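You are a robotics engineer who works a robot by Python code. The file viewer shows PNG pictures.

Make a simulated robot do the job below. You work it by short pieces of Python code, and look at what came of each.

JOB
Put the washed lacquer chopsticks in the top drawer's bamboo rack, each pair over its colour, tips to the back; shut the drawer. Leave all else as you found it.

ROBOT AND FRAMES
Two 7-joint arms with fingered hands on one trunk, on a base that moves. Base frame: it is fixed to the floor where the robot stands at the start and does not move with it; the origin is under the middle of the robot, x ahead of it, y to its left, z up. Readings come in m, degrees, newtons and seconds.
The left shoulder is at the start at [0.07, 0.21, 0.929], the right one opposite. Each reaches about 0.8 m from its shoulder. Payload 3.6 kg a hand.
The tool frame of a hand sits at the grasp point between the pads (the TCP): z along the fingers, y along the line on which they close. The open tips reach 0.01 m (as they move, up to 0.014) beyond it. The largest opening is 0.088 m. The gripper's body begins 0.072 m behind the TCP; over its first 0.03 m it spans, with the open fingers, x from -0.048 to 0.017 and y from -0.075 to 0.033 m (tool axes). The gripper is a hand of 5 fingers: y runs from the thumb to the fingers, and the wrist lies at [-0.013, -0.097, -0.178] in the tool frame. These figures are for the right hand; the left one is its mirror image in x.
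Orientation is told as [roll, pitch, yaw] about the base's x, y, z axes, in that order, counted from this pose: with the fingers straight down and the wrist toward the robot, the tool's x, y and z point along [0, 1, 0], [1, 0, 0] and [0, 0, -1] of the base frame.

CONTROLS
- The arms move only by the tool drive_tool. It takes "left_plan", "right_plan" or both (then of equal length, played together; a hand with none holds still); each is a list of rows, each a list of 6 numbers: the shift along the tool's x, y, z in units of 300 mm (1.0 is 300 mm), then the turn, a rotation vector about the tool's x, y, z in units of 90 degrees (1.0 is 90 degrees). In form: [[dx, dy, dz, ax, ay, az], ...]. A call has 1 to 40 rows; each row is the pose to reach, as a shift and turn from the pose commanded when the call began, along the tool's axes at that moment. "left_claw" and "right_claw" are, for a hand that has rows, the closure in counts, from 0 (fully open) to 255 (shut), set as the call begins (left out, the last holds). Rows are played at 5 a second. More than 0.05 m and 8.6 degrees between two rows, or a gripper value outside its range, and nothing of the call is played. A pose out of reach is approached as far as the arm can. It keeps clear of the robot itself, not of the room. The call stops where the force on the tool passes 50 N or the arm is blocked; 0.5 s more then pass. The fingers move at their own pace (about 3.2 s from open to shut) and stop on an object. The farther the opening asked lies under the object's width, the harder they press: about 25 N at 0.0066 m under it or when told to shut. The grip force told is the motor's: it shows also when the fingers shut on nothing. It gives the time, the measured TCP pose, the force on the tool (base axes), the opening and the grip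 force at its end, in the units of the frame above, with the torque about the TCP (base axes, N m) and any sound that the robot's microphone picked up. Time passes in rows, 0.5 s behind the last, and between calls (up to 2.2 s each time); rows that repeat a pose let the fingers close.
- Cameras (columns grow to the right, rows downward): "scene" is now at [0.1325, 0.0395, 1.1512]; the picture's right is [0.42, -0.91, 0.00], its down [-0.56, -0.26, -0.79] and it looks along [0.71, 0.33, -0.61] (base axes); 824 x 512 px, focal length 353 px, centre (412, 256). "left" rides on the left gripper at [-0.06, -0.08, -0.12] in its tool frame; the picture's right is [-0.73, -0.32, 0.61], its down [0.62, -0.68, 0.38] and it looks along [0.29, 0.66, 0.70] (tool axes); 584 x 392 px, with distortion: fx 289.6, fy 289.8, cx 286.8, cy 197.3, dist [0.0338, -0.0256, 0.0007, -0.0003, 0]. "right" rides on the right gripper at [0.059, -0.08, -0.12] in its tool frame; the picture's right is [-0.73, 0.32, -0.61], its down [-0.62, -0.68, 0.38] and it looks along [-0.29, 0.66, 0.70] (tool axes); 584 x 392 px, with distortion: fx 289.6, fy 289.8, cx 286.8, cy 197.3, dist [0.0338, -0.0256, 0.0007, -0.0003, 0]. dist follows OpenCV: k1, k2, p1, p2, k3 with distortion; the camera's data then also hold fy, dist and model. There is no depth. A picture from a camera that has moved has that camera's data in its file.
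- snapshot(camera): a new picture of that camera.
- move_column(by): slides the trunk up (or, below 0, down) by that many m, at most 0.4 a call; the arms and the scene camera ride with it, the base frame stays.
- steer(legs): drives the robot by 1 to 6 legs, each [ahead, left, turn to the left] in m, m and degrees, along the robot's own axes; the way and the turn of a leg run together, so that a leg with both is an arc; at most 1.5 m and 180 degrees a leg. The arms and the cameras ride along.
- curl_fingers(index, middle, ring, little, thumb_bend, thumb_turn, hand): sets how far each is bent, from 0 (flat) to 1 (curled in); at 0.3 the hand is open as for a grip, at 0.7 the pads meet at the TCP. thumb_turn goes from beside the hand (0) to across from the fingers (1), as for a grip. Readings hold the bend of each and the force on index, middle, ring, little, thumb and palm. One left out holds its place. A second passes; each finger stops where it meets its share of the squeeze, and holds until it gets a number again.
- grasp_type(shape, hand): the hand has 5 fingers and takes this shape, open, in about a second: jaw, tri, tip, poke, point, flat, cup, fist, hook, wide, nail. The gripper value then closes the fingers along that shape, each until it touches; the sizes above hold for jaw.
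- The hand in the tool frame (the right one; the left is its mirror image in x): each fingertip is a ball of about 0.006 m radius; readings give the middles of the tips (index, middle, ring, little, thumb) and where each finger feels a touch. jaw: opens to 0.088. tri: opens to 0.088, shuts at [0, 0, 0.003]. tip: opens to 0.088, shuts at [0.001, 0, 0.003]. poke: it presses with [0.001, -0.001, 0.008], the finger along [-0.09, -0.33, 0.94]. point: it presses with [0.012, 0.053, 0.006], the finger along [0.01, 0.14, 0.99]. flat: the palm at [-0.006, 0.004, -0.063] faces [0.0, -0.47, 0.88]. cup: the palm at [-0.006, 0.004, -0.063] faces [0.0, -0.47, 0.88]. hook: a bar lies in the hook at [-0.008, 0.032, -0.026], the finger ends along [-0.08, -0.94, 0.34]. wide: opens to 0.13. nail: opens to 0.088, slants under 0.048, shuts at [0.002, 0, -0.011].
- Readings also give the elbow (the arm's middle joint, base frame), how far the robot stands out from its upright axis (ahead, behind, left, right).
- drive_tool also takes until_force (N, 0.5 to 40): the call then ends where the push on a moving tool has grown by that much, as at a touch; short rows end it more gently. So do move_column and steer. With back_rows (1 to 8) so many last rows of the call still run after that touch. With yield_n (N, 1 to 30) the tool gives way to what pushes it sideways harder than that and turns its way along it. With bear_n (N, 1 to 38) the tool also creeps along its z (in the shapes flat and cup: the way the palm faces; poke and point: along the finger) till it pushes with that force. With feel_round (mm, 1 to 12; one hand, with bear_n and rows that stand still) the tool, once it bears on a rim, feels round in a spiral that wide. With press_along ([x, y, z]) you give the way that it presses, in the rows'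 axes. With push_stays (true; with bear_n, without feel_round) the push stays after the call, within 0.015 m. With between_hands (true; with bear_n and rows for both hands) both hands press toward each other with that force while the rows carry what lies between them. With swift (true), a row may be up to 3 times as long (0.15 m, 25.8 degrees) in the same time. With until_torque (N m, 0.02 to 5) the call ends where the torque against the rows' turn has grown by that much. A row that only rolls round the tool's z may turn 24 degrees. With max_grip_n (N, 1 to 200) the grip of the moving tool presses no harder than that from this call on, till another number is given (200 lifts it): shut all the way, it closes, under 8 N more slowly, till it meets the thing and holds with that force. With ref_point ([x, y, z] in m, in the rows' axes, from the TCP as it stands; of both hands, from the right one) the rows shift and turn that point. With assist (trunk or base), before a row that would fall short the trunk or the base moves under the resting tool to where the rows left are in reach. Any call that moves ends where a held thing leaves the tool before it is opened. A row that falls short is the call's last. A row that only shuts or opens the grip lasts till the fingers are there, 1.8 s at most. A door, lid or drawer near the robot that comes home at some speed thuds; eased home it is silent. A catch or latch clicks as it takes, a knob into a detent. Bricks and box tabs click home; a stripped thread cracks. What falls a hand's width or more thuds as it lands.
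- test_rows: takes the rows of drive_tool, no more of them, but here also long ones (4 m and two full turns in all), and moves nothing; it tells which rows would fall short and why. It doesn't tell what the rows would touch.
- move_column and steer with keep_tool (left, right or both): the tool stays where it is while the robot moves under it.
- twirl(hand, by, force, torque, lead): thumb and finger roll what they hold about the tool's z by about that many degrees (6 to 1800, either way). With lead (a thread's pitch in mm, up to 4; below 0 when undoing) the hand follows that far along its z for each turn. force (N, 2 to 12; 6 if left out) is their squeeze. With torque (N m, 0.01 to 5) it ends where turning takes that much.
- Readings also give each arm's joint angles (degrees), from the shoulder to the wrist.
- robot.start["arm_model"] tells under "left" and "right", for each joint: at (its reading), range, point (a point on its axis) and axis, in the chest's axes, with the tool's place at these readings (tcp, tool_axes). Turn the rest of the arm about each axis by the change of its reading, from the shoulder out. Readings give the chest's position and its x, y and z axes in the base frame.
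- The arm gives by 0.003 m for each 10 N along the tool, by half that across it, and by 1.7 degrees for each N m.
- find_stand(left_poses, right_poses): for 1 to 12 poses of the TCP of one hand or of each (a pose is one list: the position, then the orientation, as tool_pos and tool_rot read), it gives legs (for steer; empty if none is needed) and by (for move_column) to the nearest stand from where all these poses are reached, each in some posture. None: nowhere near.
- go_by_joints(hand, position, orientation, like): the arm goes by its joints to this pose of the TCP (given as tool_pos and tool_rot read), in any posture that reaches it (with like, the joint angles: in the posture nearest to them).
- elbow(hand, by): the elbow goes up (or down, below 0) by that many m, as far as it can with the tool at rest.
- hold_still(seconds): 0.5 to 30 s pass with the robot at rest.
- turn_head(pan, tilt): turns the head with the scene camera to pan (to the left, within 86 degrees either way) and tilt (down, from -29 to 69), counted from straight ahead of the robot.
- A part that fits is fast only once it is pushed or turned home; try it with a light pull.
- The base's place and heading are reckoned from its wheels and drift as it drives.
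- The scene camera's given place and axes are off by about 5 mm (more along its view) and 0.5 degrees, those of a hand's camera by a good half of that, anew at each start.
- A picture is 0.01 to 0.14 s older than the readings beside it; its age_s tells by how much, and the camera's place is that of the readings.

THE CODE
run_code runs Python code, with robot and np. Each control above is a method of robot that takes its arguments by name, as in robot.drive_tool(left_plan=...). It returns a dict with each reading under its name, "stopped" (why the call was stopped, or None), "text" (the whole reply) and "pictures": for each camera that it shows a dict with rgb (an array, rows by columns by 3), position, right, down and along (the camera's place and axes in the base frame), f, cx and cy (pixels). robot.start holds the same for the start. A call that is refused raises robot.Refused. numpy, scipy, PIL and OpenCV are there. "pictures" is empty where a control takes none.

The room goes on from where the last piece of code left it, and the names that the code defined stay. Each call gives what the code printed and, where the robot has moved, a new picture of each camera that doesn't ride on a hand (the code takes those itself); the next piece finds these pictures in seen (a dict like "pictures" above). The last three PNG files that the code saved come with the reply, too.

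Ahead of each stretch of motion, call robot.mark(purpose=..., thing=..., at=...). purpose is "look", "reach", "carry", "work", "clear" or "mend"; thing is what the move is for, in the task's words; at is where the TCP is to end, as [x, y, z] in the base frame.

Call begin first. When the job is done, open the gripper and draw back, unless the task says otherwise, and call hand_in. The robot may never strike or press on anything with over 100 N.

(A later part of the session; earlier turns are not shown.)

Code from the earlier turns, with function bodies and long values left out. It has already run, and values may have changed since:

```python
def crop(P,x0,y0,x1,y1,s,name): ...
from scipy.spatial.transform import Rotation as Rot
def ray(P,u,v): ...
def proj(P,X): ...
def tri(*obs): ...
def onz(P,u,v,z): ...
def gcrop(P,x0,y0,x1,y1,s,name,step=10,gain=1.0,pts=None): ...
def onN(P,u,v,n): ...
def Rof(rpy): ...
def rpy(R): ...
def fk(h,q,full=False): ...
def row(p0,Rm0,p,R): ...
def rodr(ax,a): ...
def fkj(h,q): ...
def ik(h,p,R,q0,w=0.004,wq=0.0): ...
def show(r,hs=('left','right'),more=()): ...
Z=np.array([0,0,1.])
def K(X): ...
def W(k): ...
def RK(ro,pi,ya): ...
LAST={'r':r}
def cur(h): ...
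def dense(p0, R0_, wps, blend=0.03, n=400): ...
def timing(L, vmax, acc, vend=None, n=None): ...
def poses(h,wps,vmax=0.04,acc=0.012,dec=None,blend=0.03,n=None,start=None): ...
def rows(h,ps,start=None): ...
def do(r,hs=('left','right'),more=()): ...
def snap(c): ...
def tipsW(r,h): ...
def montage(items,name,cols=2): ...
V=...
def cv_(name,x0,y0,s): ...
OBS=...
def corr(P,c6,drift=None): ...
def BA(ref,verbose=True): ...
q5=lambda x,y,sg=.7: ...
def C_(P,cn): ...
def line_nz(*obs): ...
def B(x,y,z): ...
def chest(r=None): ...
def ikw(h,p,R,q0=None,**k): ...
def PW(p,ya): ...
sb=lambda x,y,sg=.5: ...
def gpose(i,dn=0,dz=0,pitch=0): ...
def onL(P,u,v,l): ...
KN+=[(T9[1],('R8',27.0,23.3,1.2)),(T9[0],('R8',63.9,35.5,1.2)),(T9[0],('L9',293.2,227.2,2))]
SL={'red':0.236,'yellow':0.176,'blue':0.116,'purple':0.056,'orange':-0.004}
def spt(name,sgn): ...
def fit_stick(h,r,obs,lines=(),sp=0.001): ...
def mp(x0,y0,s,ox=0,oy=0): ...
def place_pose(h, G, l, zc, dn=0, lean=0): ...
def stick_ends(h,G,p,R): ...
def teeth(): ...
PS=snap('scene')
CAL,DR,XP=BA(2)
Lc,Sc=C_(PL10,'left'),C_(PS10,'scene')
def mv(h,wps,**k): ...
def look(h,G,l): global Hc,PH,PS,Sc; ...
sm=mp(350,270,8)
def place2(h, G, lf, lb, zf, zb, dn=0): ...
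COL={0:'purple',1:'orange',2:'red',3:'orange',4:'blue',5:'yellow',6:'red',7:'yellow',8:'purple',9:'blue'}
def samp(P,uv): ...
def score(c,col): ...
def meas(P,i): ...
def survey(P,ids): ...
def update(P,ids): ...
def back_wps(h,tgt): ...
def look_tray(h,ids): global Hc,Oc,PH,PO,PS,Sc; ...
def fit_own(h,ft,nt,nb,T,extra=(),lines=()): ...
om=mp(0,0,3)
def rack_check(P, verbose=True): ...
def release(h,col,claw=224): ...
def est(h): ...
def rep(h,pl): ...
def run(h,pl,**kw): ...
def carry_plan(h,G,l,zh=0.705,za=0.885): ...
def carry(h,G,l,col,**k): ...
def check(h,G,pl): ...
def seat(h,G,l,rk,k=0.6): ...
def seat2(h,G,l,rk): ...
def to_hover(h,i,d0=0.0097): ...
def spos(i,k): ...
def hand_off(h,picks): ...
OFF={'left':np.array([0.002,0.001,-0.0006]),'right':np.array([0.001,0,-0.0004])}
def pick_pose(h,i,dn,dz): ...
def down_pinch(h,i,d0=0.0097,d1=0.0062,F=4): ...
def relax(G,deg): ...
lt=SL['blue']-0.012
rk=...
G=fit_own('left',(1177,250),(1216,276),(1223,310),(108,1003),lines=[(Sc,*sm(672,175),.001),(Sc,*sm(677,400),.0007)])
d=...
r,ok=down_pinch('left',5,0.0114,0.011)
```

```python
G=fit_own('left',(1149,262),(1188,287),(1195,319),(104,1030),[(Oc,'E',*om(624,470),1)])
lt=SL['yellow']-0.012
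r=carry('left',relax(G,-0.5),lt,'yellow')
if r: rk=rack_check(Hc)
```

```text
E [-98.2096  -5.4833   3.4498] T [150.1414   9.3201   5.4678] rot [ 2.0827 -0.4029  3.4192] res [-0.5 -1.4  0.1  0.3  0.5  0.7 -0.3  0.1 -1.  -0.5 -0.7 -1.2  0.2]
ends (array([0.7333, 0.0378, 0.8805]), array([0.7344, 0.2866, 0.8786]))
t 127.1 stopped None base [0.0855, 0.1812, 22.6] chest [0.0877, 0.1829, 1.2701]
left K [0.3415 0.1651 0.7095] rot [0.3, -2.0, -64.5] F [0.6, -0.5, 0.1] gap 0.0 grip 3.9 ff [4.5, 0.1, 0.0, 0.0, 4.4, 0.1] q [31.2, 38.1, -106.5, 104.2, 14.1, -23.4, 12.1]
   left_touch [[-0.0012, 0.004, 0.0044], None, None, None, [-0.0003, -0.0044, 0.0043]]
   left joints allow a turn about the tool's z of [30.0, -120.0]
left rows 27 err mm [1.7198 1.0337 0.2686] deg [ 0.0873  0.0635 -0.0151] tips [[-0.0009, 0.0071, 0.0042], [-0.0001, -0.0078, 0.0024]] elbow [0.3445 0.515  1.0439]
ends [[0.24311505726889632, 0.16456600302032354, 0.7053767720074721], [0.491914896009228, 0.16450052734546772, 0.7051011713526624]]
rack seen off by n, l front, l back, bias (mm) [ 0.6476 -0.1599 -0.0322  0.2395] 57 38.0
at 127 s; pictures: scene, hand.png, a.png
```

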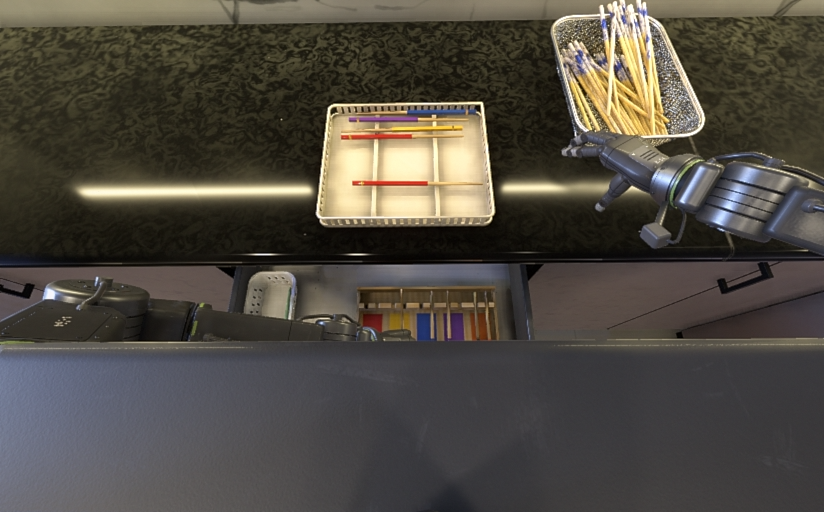

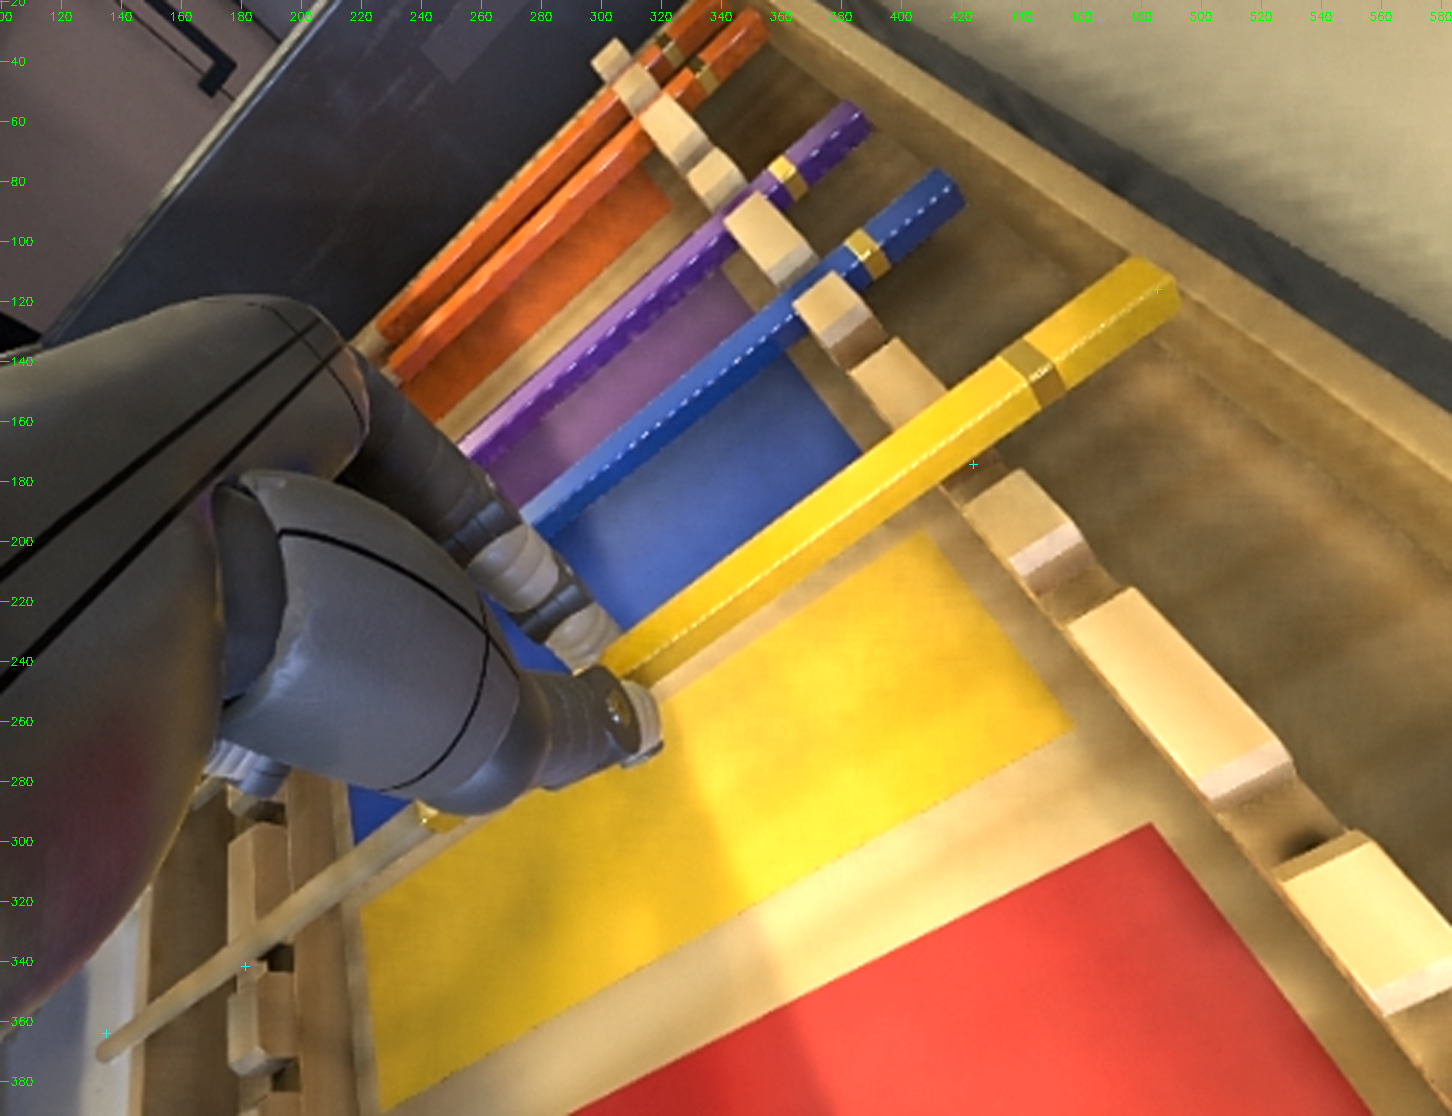

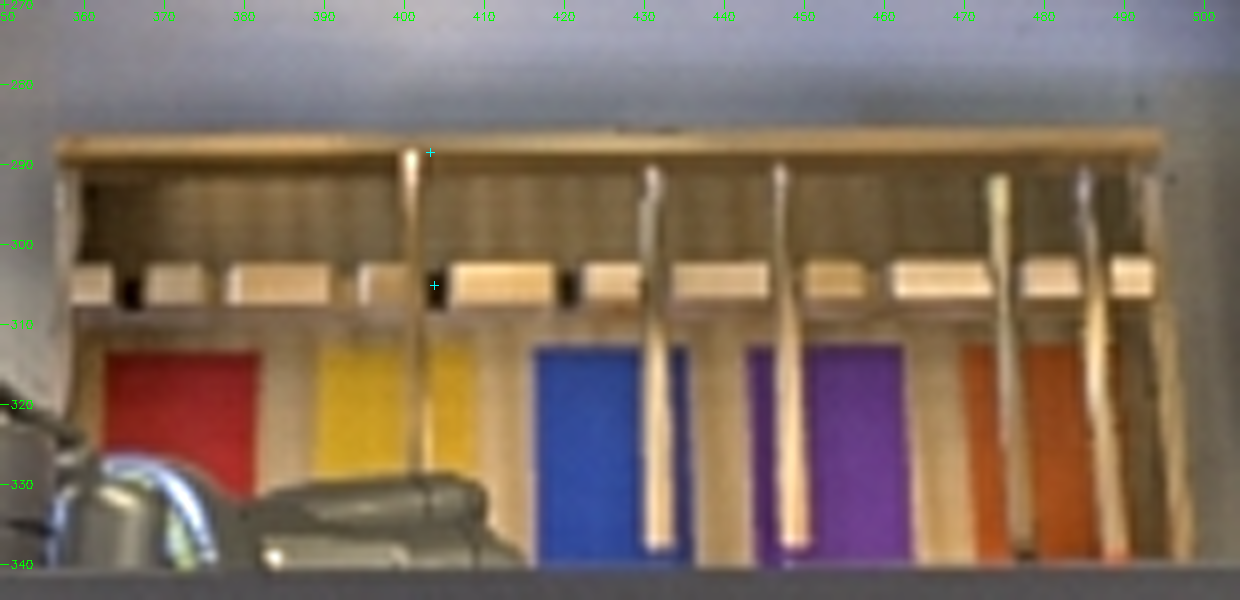

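```python
G=fit_own('left',(1137,255),(1176,281),(1184,314),(101,1054),lines=[(Sc,*sm(411,160),.001),(Sc,*sm(421,400),.001)])
r=seat('left',relax(G,0.3),lt,rk);look('left',G,lt)
```

```text
E [-99.2808  -3.7792   4.246 ] T [149.4134   3.4636   3.8227] rot [2.0614 0.1275 1.6662] res [-0.4 -0.1  0.3  0.1  0.  -0.2 -0.2 -0.1 -0.8  1.   0.5 -0.8  0.2]
ends (array([0.2421, 0.1636, 0.7046]), array([0.4909, 0.1691, 0.7066]))
t 128.6 stopped None base [0.0855, 0.1812, 22.6] chest [0.0876, 0.183, 1.2702]
left K [0.3408 0.1621 0.6903] rot [0.4, -1.9, -65.3] F [0.3, 0.7, 1.3] gap 0.0 grip 4.0 ff [5.0, 0.0, 0.0, 0.0, 5.4, 0.1] q [30.7, 35.5, -107.2, 99.1, 14.5, -20.8, 11.4]
   left_touch [[-0.0018, 0.0024, 0.0044], None, None, None, [-0.0011, -0.0049, 0.0038]]
   left joints allow a turn about the tool's z of [30.0, -110.0]
left rows 6 err mm [-0.4931 -0.5764 -1.1698] deg [ 0.1781 -0.2499  0.1168] tips [[-0.0022, 0.0076, 0.0041], [-0.0009, -0.0087, 0.0024]] elbow [0.3495 0.5056 1.0376]
ends [[0.24144472058772462, 0.16206917404814544, 0.6852383756413358], [0.49022551448565477, 0.1640194962769856, 0.6876368815761518]]
at 129 s; pictures: scene, hand.png, a.png
```

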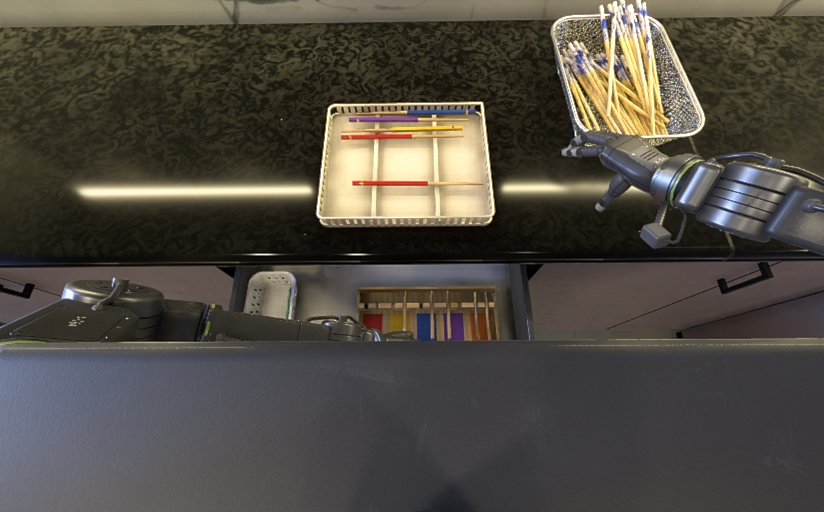

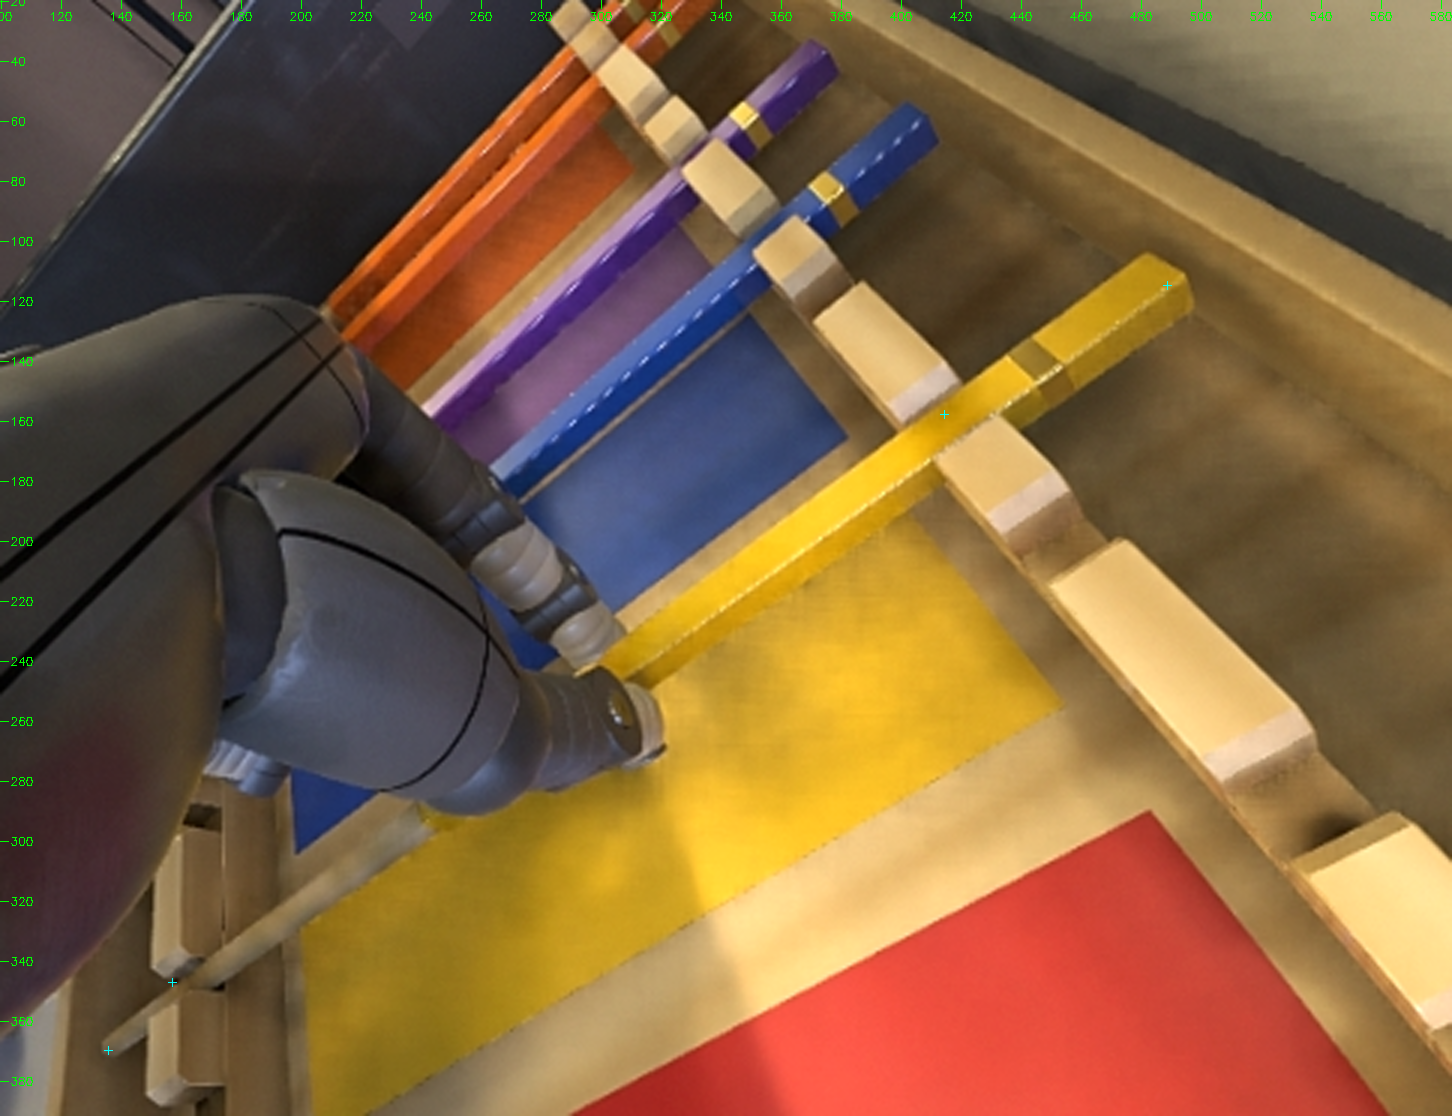

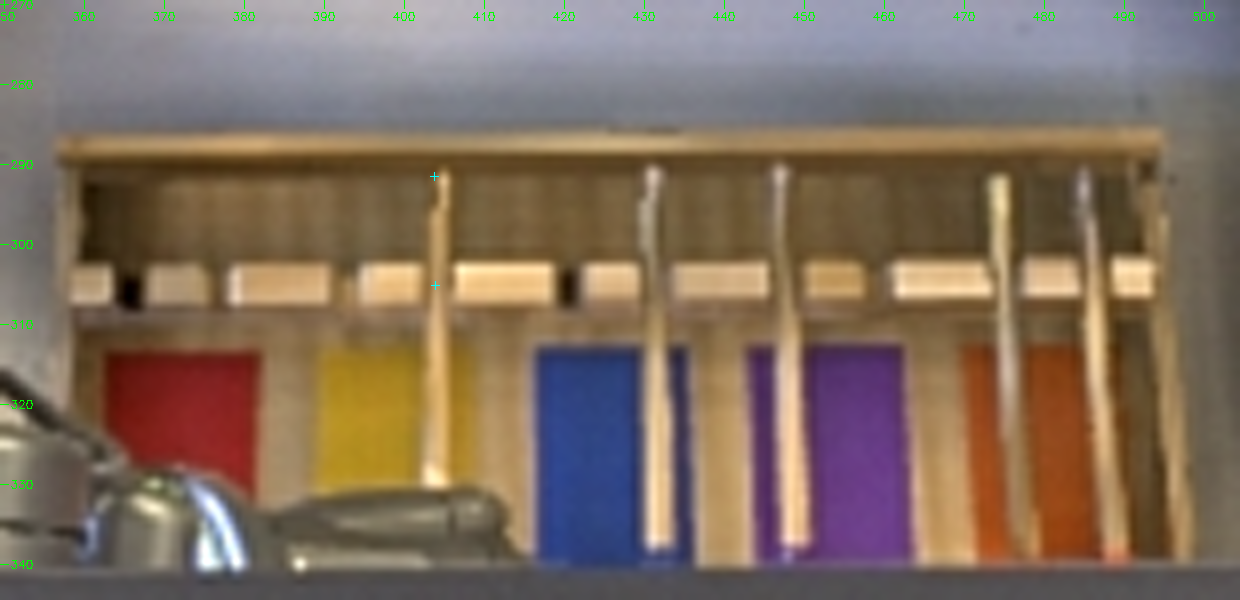

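```python
update(Sc,[2,6,7])
r,ok=release('left','yellow',224)
WAIT={'left':(W([0.58,0.43,0.99]),RK(0,-20,-31)),'right':(W([0.58,-0.122,0.99]),RK(0,-20,31))}
def swap(hout,hin,i,d0,claw=None):
    hv=pick_pose(hin,i,d0,0.024)
    if claw: hv=(hv[0]+hv[1]@(np.array(LAST['r'][hin+'_fingertips'][0])*[0,1,1]-[0,0.0115,0.0037]),hv[1])
    po=poses(hout,back_wps(hout,WAIT[hout]),vmax=0.04,acc=0.007,dec=0.007,blend=0.04)
    p=cur(hin)[0];mid=hv[0]+Z*0.022+(p-hv[0])*0.05
    pi=poses(hin,[(mid,hv[1]),hv],vmax=0.03,acc=0.003,dec=0.004,blend=0.03,n=len(po))
    if len(pi)>len(po): po=poses(hout,back_wps(hout,WAIT[hout]),vmax=0.04,acc=0.007,dec=0.007,blend=0.04,n=len(pi))
    kw={hout+'_plan':rows(hout,po,est(hout)),hin+'_plan':rows(hin,pi,est(hin))}
    tx=robot.test_rows(**kw)['text']
    if not tx.startswith('every'): print('NOT RUN',tx);return None
    robot.mark(purpose='reach',thing=COL[i]+' lacquer chopstick',at=list(hv[0]-Z*0.024))
    if claw: kw[hin+'_claw']=claw
    r=do(robot.drive_tool(**kw));rep(hout,po);rep(hin,pi);return r
if ok:
    robot.mark(purpose='reach',thing='red lacquer chopstick',at=list(W(gpose(2)[0])))
    r=do(robot.grasp_type(shape='tip',hand='right'),('right',))
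    r=swap('left','right',2,0.0125,claw=218)
    if r: look_tray('right',[2,6,7])
```

```text
2 red [0.646  0.1555 0.8807] yaw -1.5 moved -0.1 -1.2
6 red [0.7588 0.185  0.8807] yaw 0.8 moved -0.8 1.3
7 yellow [0.7769 0.1438 0.8807] yaw 1.0 moved -0.3 0.4
t 130.3 stopped None base [0.0855, 0.1812, 22.6] chest [0.0876, 0.1829, 1.2701]
left K [0.3405 0.1628 0.6897] rot [0.4, -1.8, -65.3] F [-0.8, 0.6, -0.1] gap 0.0122 grip 0.1 ff [0.0, 0.0, 0.0, 0.1, 0.1, 0.1] q [30.6, 35.5, -107.2, 98.9, 14.5, -20.7, 11.4]
   left_mean force [0.13, 0.01, 0.86]
   right_mean force [-0.02, 0.06, 0.15]
   left joints allow a turn about the tool's z of [30.0, -110.0]
tips [[-0.0011, 0.0124, 0.0027], [0.0002, -0.0121, 0.0024]]
t 131.2 stopped None base [0.0855, 0.1812, 22.6] chest [0.0876, 0.1829, 1.2701]
right K [ 0.5804 -0.1233  0.991 ] rot [-0.1, -20.1, 53.5] F [0.3, 0.0, -0.1] gap 0.0858 grip 0.0 ff [0.1, 0.1, 0.0, 0.1, 0.0, 0.0] q [14.0, 88.3, -45.2, 129.4, 21.0, -16.2, 53.1]
t 136.8 stopped None base [0.0855, 0.1812, 22.6] chest [0.0862, 0.1862, 1.2691]
left K [0.5807 0.4297 0.9874] rot [-0.5, -20.0, -8.3] F [1.5, 0.0, 0.0] gap 0.0123 grip 0.0 ff [0.0, 0.0, 0.0, 0.0, 0.1, 0.0] q [53.1, 91.8, -84.9, 125.4, 32.1, -8.9, 42.7]
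right K [0.6466 0.1563 0.9066] rot [0.0, -4.1, 18.8] F [-0.1, -0.8, -0.2] gap 0.014 grip 0.1 ff [0.0, 0.0, 0.0, 0.0, 0.0, 0.0] q [79.0, 12.9, -113.5, 99.5, 31.6, -76.5, 110.0]
   left joints allow a turn about the tool's z of [0.0, 0.0]
   right joints allow a turn about the tool's z of [90.0, -80.0]
left rows 19 err mm [ 0.7357 -0.2756 -2.6   ] deg [-0.4029  0.2416 -0.071 ] tips [[-0.0011, 0.0124, 0.0027], [-0.0004, -0.0133, 0.002]] elbow [0.2341 0.6541 1.261 ]
right rows 19 err mm [-1.1353 -0.0144 -0.5535] deg [-0.0068 -0.0998  0.178 ] tips [[0.0, 0.0126, 0.0033], [0.0002, -0.0133, 0.0034]] elbow [ 0.5141 -0.1158  1.2008]
at 137 s; pictures: scene, rel.png, hand.png, other.png
```

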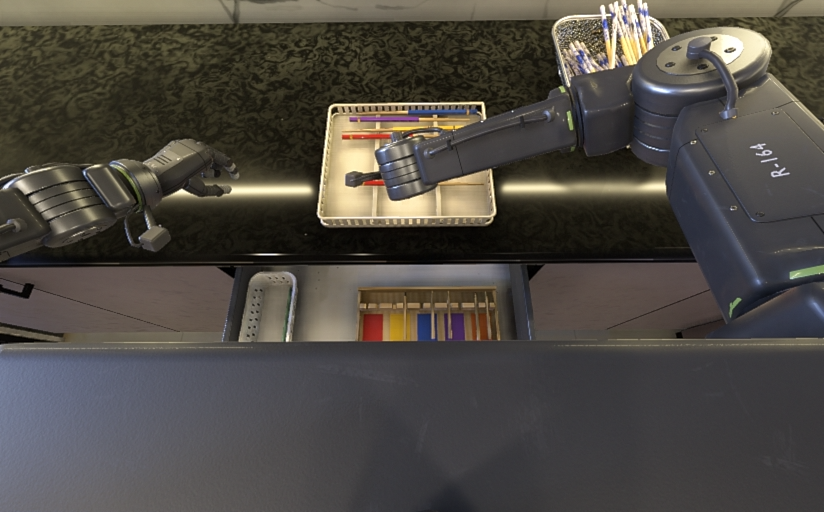

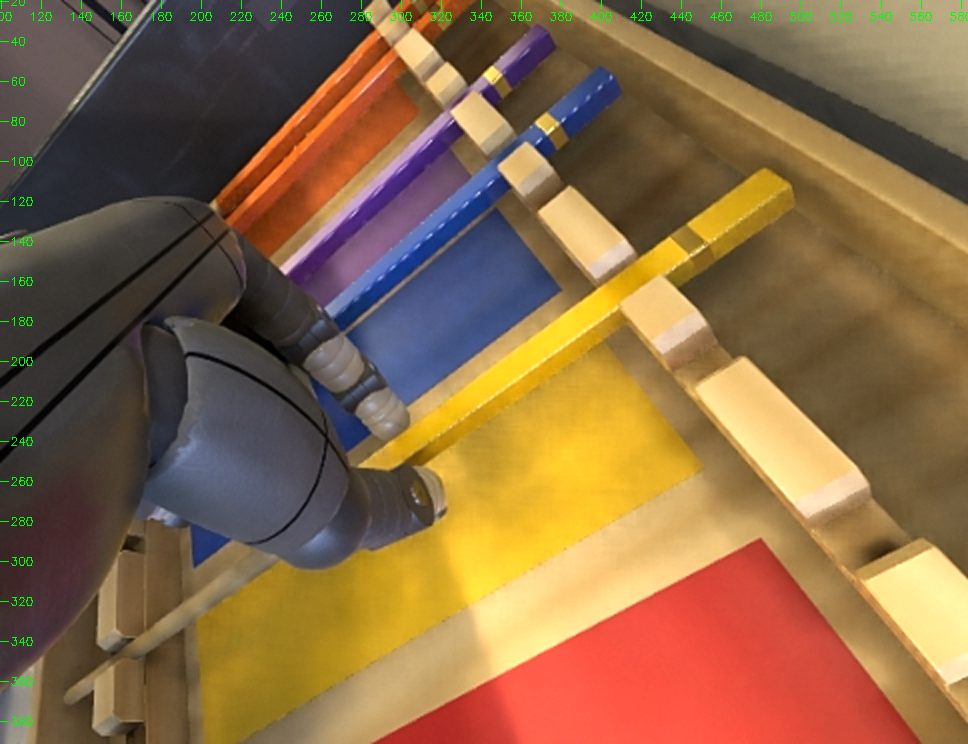

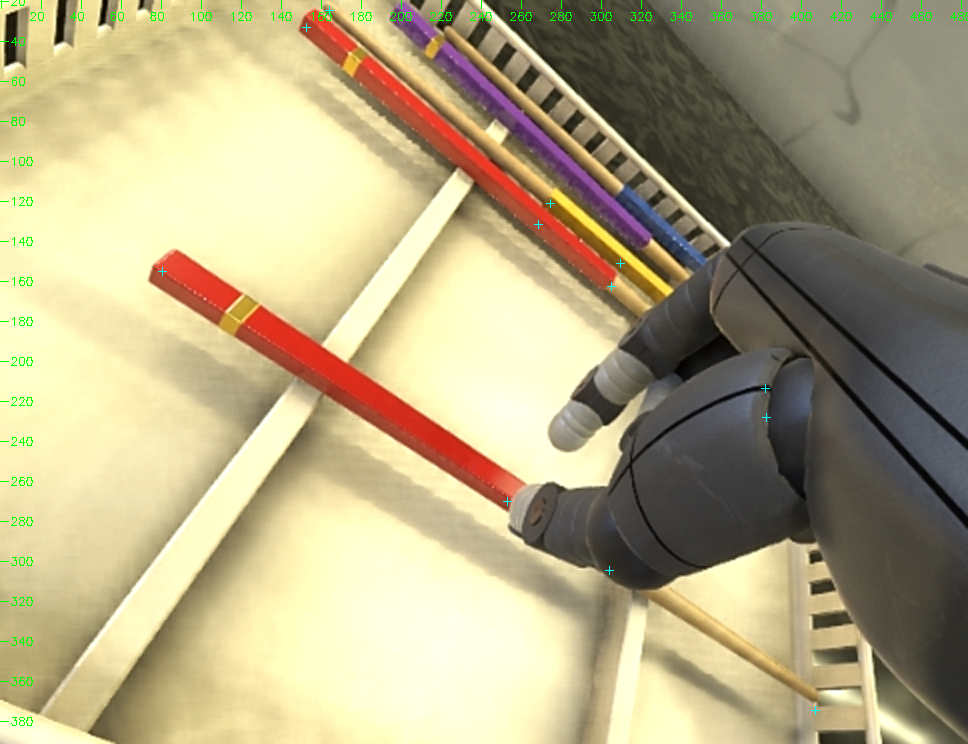

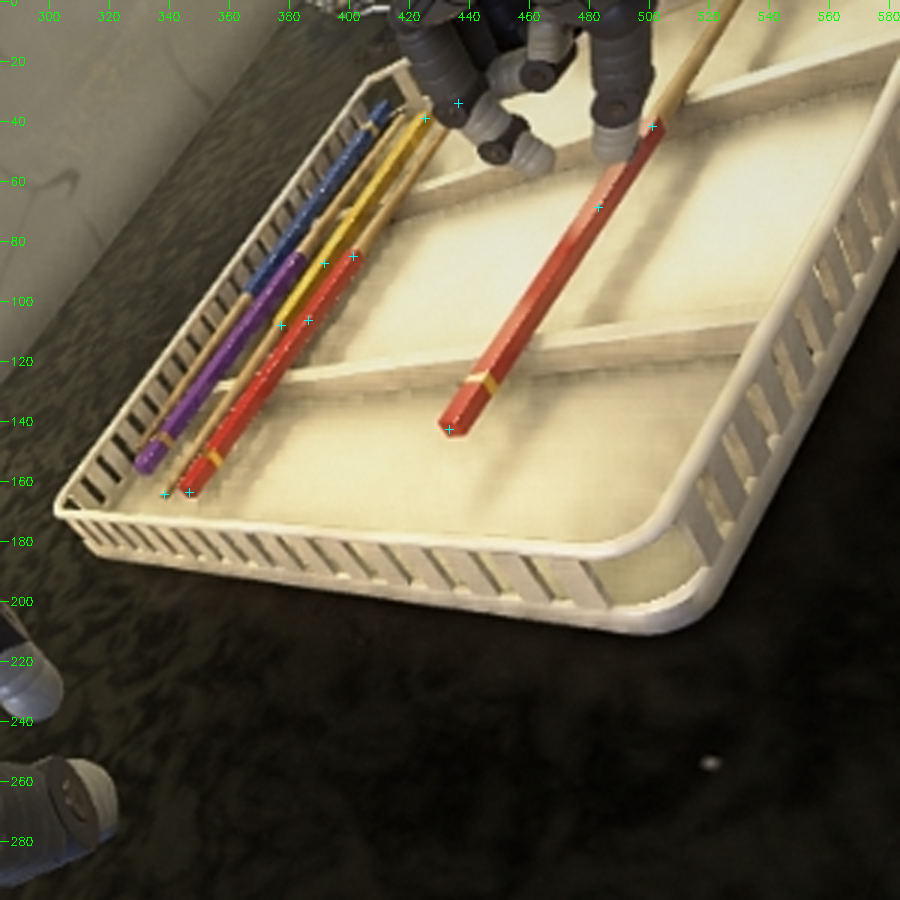

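```python
d=hand_off('right',[(2,'E',161,265),(2,'T',820,699),(6,'E',308,17),(6,'M',616,277),(8,'M',648,245),(7,'M',553,195)])
PR11,PL11,r11=PH,PO,r;T11=tipsW(r,'right')[[0,4]]
montage([(PH,240,200,330,300,6,1.3,proj(Hc,T11)),(PO,430,10,520,90,6,1.3,proj(Oc,T11)),(PO,250,200,340,300,6,1.6,proj(Oc,tipsW(r,'left')[[0,4]]))],'a.png',3)
```

```text
tray seen off by [1.5792 1.2772 1.8894] [ 1.3 -2.8 -0.9  2.6 -0.2  0.7 -1.3  1.5  0.5 -0.9 -0.4  0.7  0.5  0.4  0.6]
at 137 s; pictures: a.png
```

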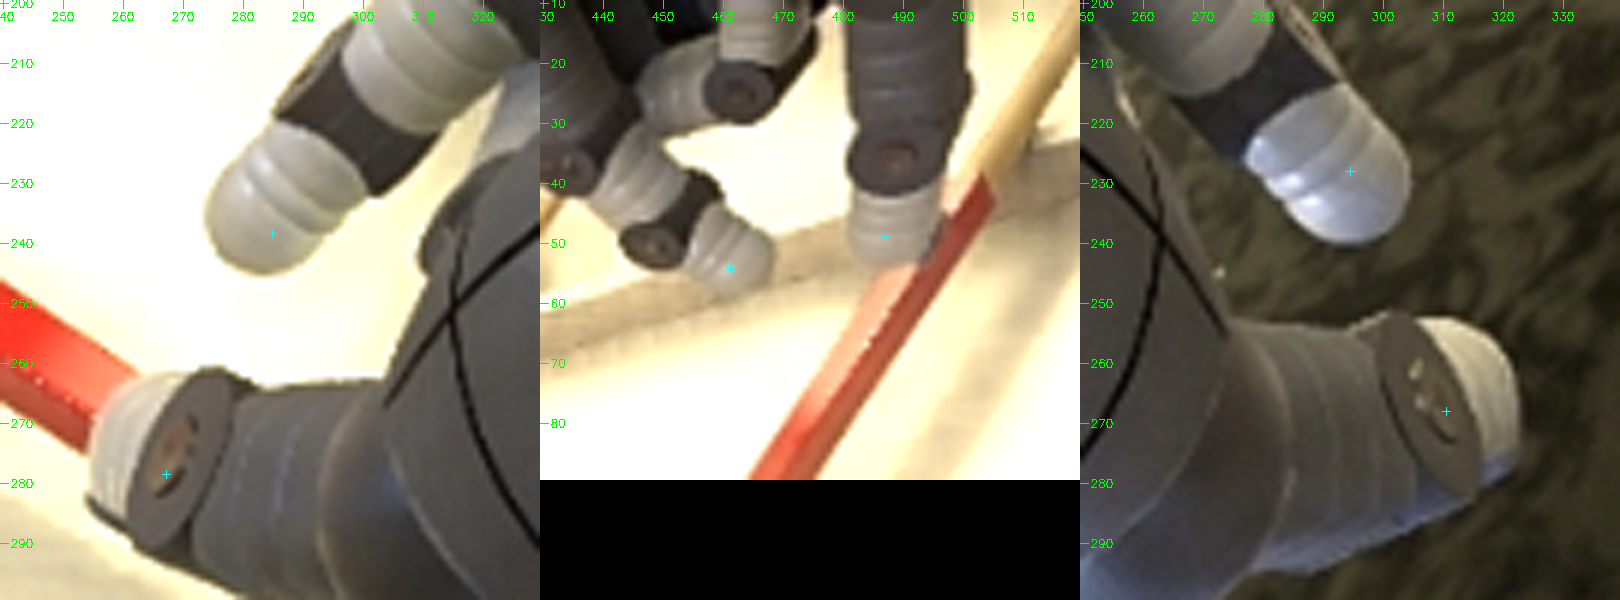

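```python
V['R11']=(PR11,'right',2);V['L11']=(PL11,'left',2);h11=cv_('R11',0,20,2);o11=cv_('L11',284,0,3)
for k,xy in {'E2':(161,265),'T2':(820,699),'E6':(308,17),'M6':(616,277),'M8':(648,245),'M7':(553,195)}.items(): OBS[k].append(h11(*xy,1.2))
for k,xy in {'E2':(452,430),'M2':(655,125),'E6':(188,493),'M6':(354,256),'E8':(143,469),'M8':(298,259)}.items(): OBS[k].append(o11(*xy,0.8))
KN+=[(T11[0],('R11',283.8,235.2,0.8)),(T11[1],('R11',267.8,275.2,1.0)),(T11[0],('L11',461.8,52.3,1.0)),(T11[1],('L11',488.3,47,1.2)),(tipsW(r,'left')[0],('L11',294.3,229.6,1.0))]
CAL_old=CAL;CAL2,DR2,XP2=BA(2);CAL=dict(CAL_old);CAL['right']=CAL2['right']
for k in ('E2','M2','E6','M6','b5'): print(k,K(XP2[k]-XP[k])*1000)
Hc=C_(PH,'right');print(proj(Hc,T11))
d=hand_off('right',[(2,'E',161,265),(2,'T',820,699),(6,'E',308,17),(6,'M',616,277),(8,'M',648,245),(7,'M',553,195)])
OFF['right']=0.5*d
if np.abs(d).max()<0.003:
    r,ok=down_pinch('right',2,0.013,0.013)
    look_tray('right',[6,7]);gcrop(PH,0,20,484,392,3,'hand.png',step=20,gain=1.0)
```

```text
rms 0.45104943147224086 max 3.1850493201017116
scene [-2.5815  1.832   3.6564] [-0.4288 -0.3931  0.5719] sd [1.6978 1.2553 0.801 ] [0.104  0.1336 0.0821]
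left [-1.6412  4.3592  5.0513] [-0.0127  0.0803 -0.1804] sd [0.5075 0.5504 0.579 ] [0.1144 0.111  0.0804]
right [1.0609 1.2292 2.3995] [ 0.0315 -0.2428 -0.0012] sd [0.5936 0.6639 0.708 ] [0.1217 0.1065 0.0905]
{0: (array([ 1.1473, -2.0852]), np.float64(0.1572633508213774)), 1: (array([-0.3456, -1.2654]), np.float64(0.20997007403209222))}
E2 [0.0906 0.0713 0.0822]
M2 [ 0.2618 -0.0827 -0.2105]
E6 [0.2902 0.2615 0.0968]
M6 [0.5469 0.0537 0.0029]
b5 [ 0.2081  0.0697 -0.1372]
[[284.7667 236.2496]
 [267.0312 276.3926]]
tray seen off by [1.1415 0.4762 1.2237] [ 1.2 -2.8 -0.4  2.4 -0.4  1.  -1.3  1.4  0.5 -0.9 -0.5  0.7  0.4  0.2  0.4]
t 138.3 stopped None base [0.0855, 0.1812, 22.6] chest [0.0862, 0.1862, 1.2691]
right K [0.6458 0.158  0.8838] rot [0.0, -4.1, 18.9] F [-0.3, 0.0, 0.2] gap 0.014 grip 0.1 ff [0.0, 0.1, 0.0, 0.0, 0.0, 0.0] q [76.2, 12.0, -114.4, 96.7, 29.1, -75.1, 110.6]
   right joints allow a turn about the tool's z of [80.0, -80.0]
right rows 5 err mm [-0.9706  1.3191  0.1103] deg [-0.0067 -0.0998  0.278 ] tips [[0.0, 0.0126, 0.0033], [0.0002, -0.0133, 0.0034]] elbow [ 0.5133 -0.1084  1.1837]
tips [[0.6586, 0.1571, 0.8814], [0.6328, 0.159, 0.8795]]
t 139.9 stopped None base [0.0855, 0.1812, 22.6] chest [0.0862, 0.1863, 1.2691]
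right K [0.6459 0.1579 0.8837] rot [0.0, -4.1, 18.8] F [0.3, -0.2, 0.4] gap 0.0008 grip 4.0 ff [4.9, 0.0, 0.0, 0.0, 4.9, 0.0] q [76.2, 12.0, -114.4, 96.6, 29.1, -75.1, 110.6]
   left_mean force [-0.06, -0.06, -0.01]
   right_mean force [0.03, -0.04, 0.23]
   right_touch [[0.001, 0.0032, 0.0033], None, None, None, [0.0, -0.0037, 0.0033]]
   right joints allow a turn about the tool's z of [80.0, -80.0]
right_fingertips [[0.0009, 0.0081, 0.0039], [-0.0065, -0.0024, -0.0461], [-0.0211, -0.0049, -0.0524], [-0.0304, -0.0075, -0.057], [-0.0003, -0.0084, 0.0027]]
at 140 s; pictures: scene, other.png, hand.png
```

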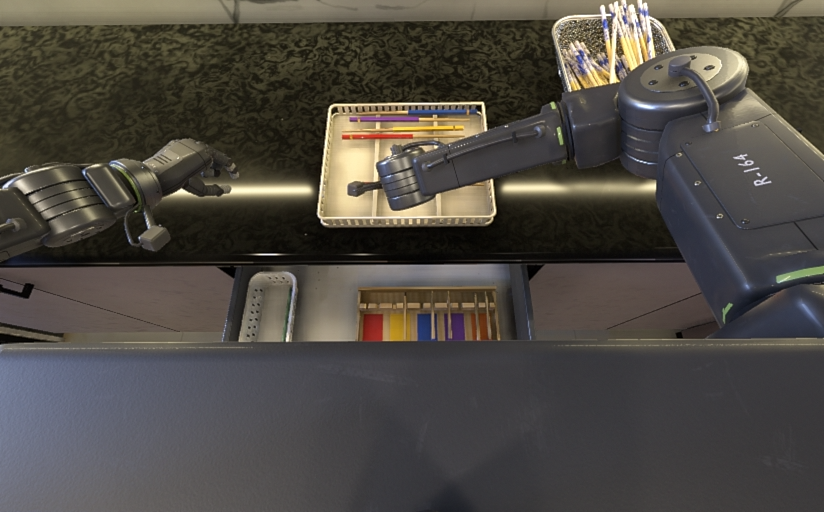

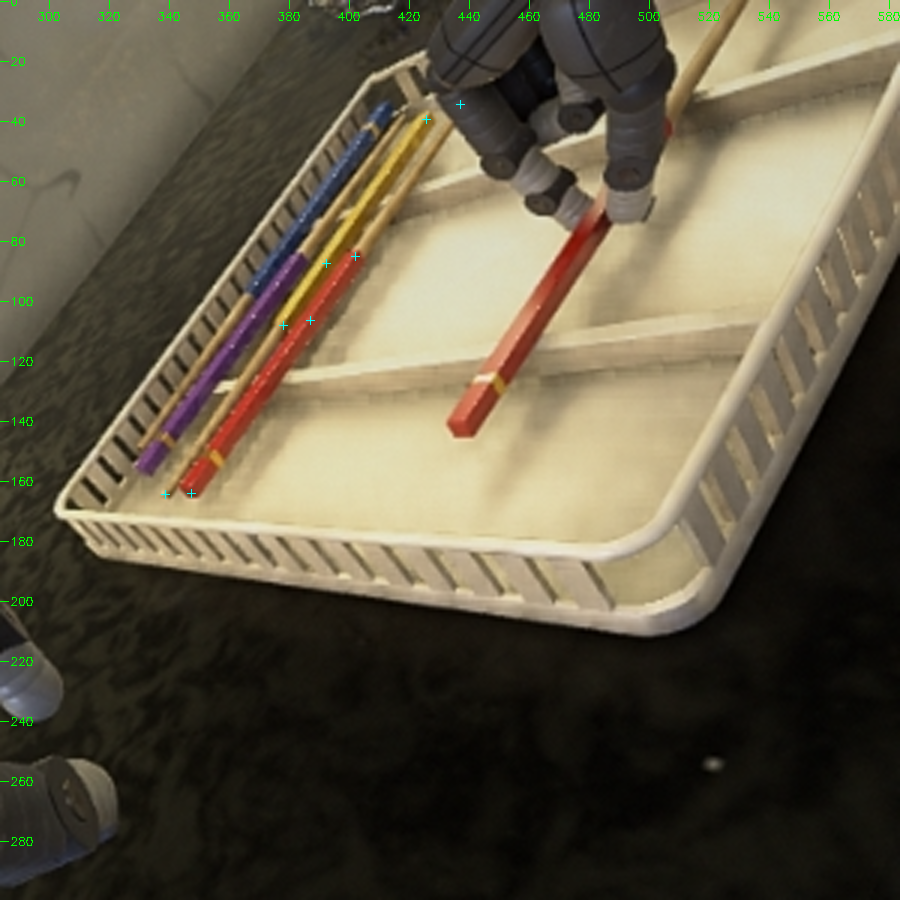

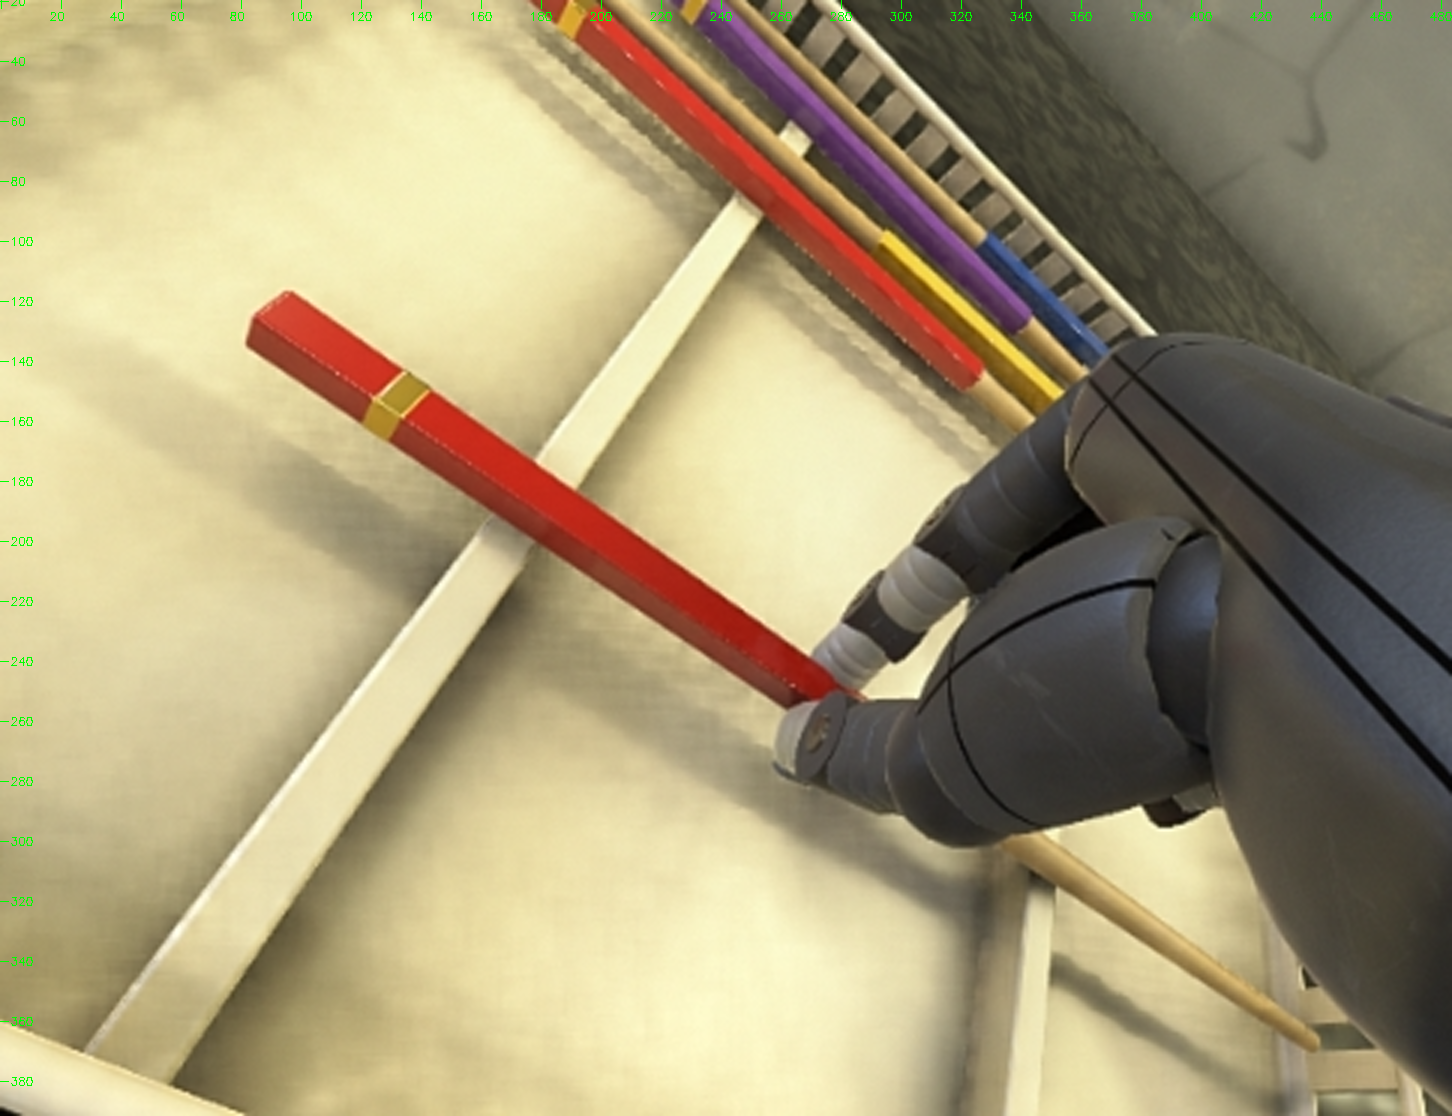

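```python
oml=mp(284,0,3)
G=fit_own('right',(290,289),(251,315),(244,346),(1317,1044),[(Oc,'E',*oml(461,430),1)])
lt=SL['red']+0.012
r=carry('right',relax(G,0.7),lt,'red')
if r: rk=rack_check(Hc)
```

```text
E [99.658  -5.6016  3.7218] T [-148.7911    7.569     2.716 ] rot [ 2.6367 -0.3015 -3.0286] res [ 0.1 -0.6  0.2  0.4 -0.3  0.4  0.  -0.  -0.7 -0.   0.2 -0.   0.2]
ends (array([0.6472, 0.2577, 0.8796]), array([0.6437, 0.0089, 0.8815]))
t 145.9 stopped None base [0.0855, 0.1812, 22.6] chest [0.0872, 0.1852, 1.2712]
right K [0.3422 0.2457 0.7091] rot [0.3, -2.4, 110.2] F [-0.6, 0.4, -0.3] gap 0.0008 grip 4.2 ff [4.2, 0.1, 0.0, 0.1, 4.2, 0.1] q [40.7, 10.9, -118.6, 90.8, 8.4, -29.3, 38.1]
   right_touch [[0.0016, 0.0042, 0.0042], None, None, None, [0.0002, -0.0028, 0.0032]]
   right joints allow a turn about the tool's z of [100.0, -30.0]
right rows 27 err mm [ 0.955  -2.      0.7706] deg [-0.2332 -0.0295 -0.0648] tips [[0.0009, 0.0081, 0.0039], [-0.0003, -0.0084, 0.0027]] elbow [ 0.4075 -0.1072  1.0283]
ends [[0.24235664635948678, 0.24559930178652156, 0.7057196561576429], [0.4911564541771884, 0.2453181370202029, 0.7058484049401774]]
rack seen off by n, l front, l back, bias (mm) [ 0.724  -0.2721 -0.3546  0.583 ] 40 31.0
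at 146 s; pictures: scene, hand.png, a.png
```

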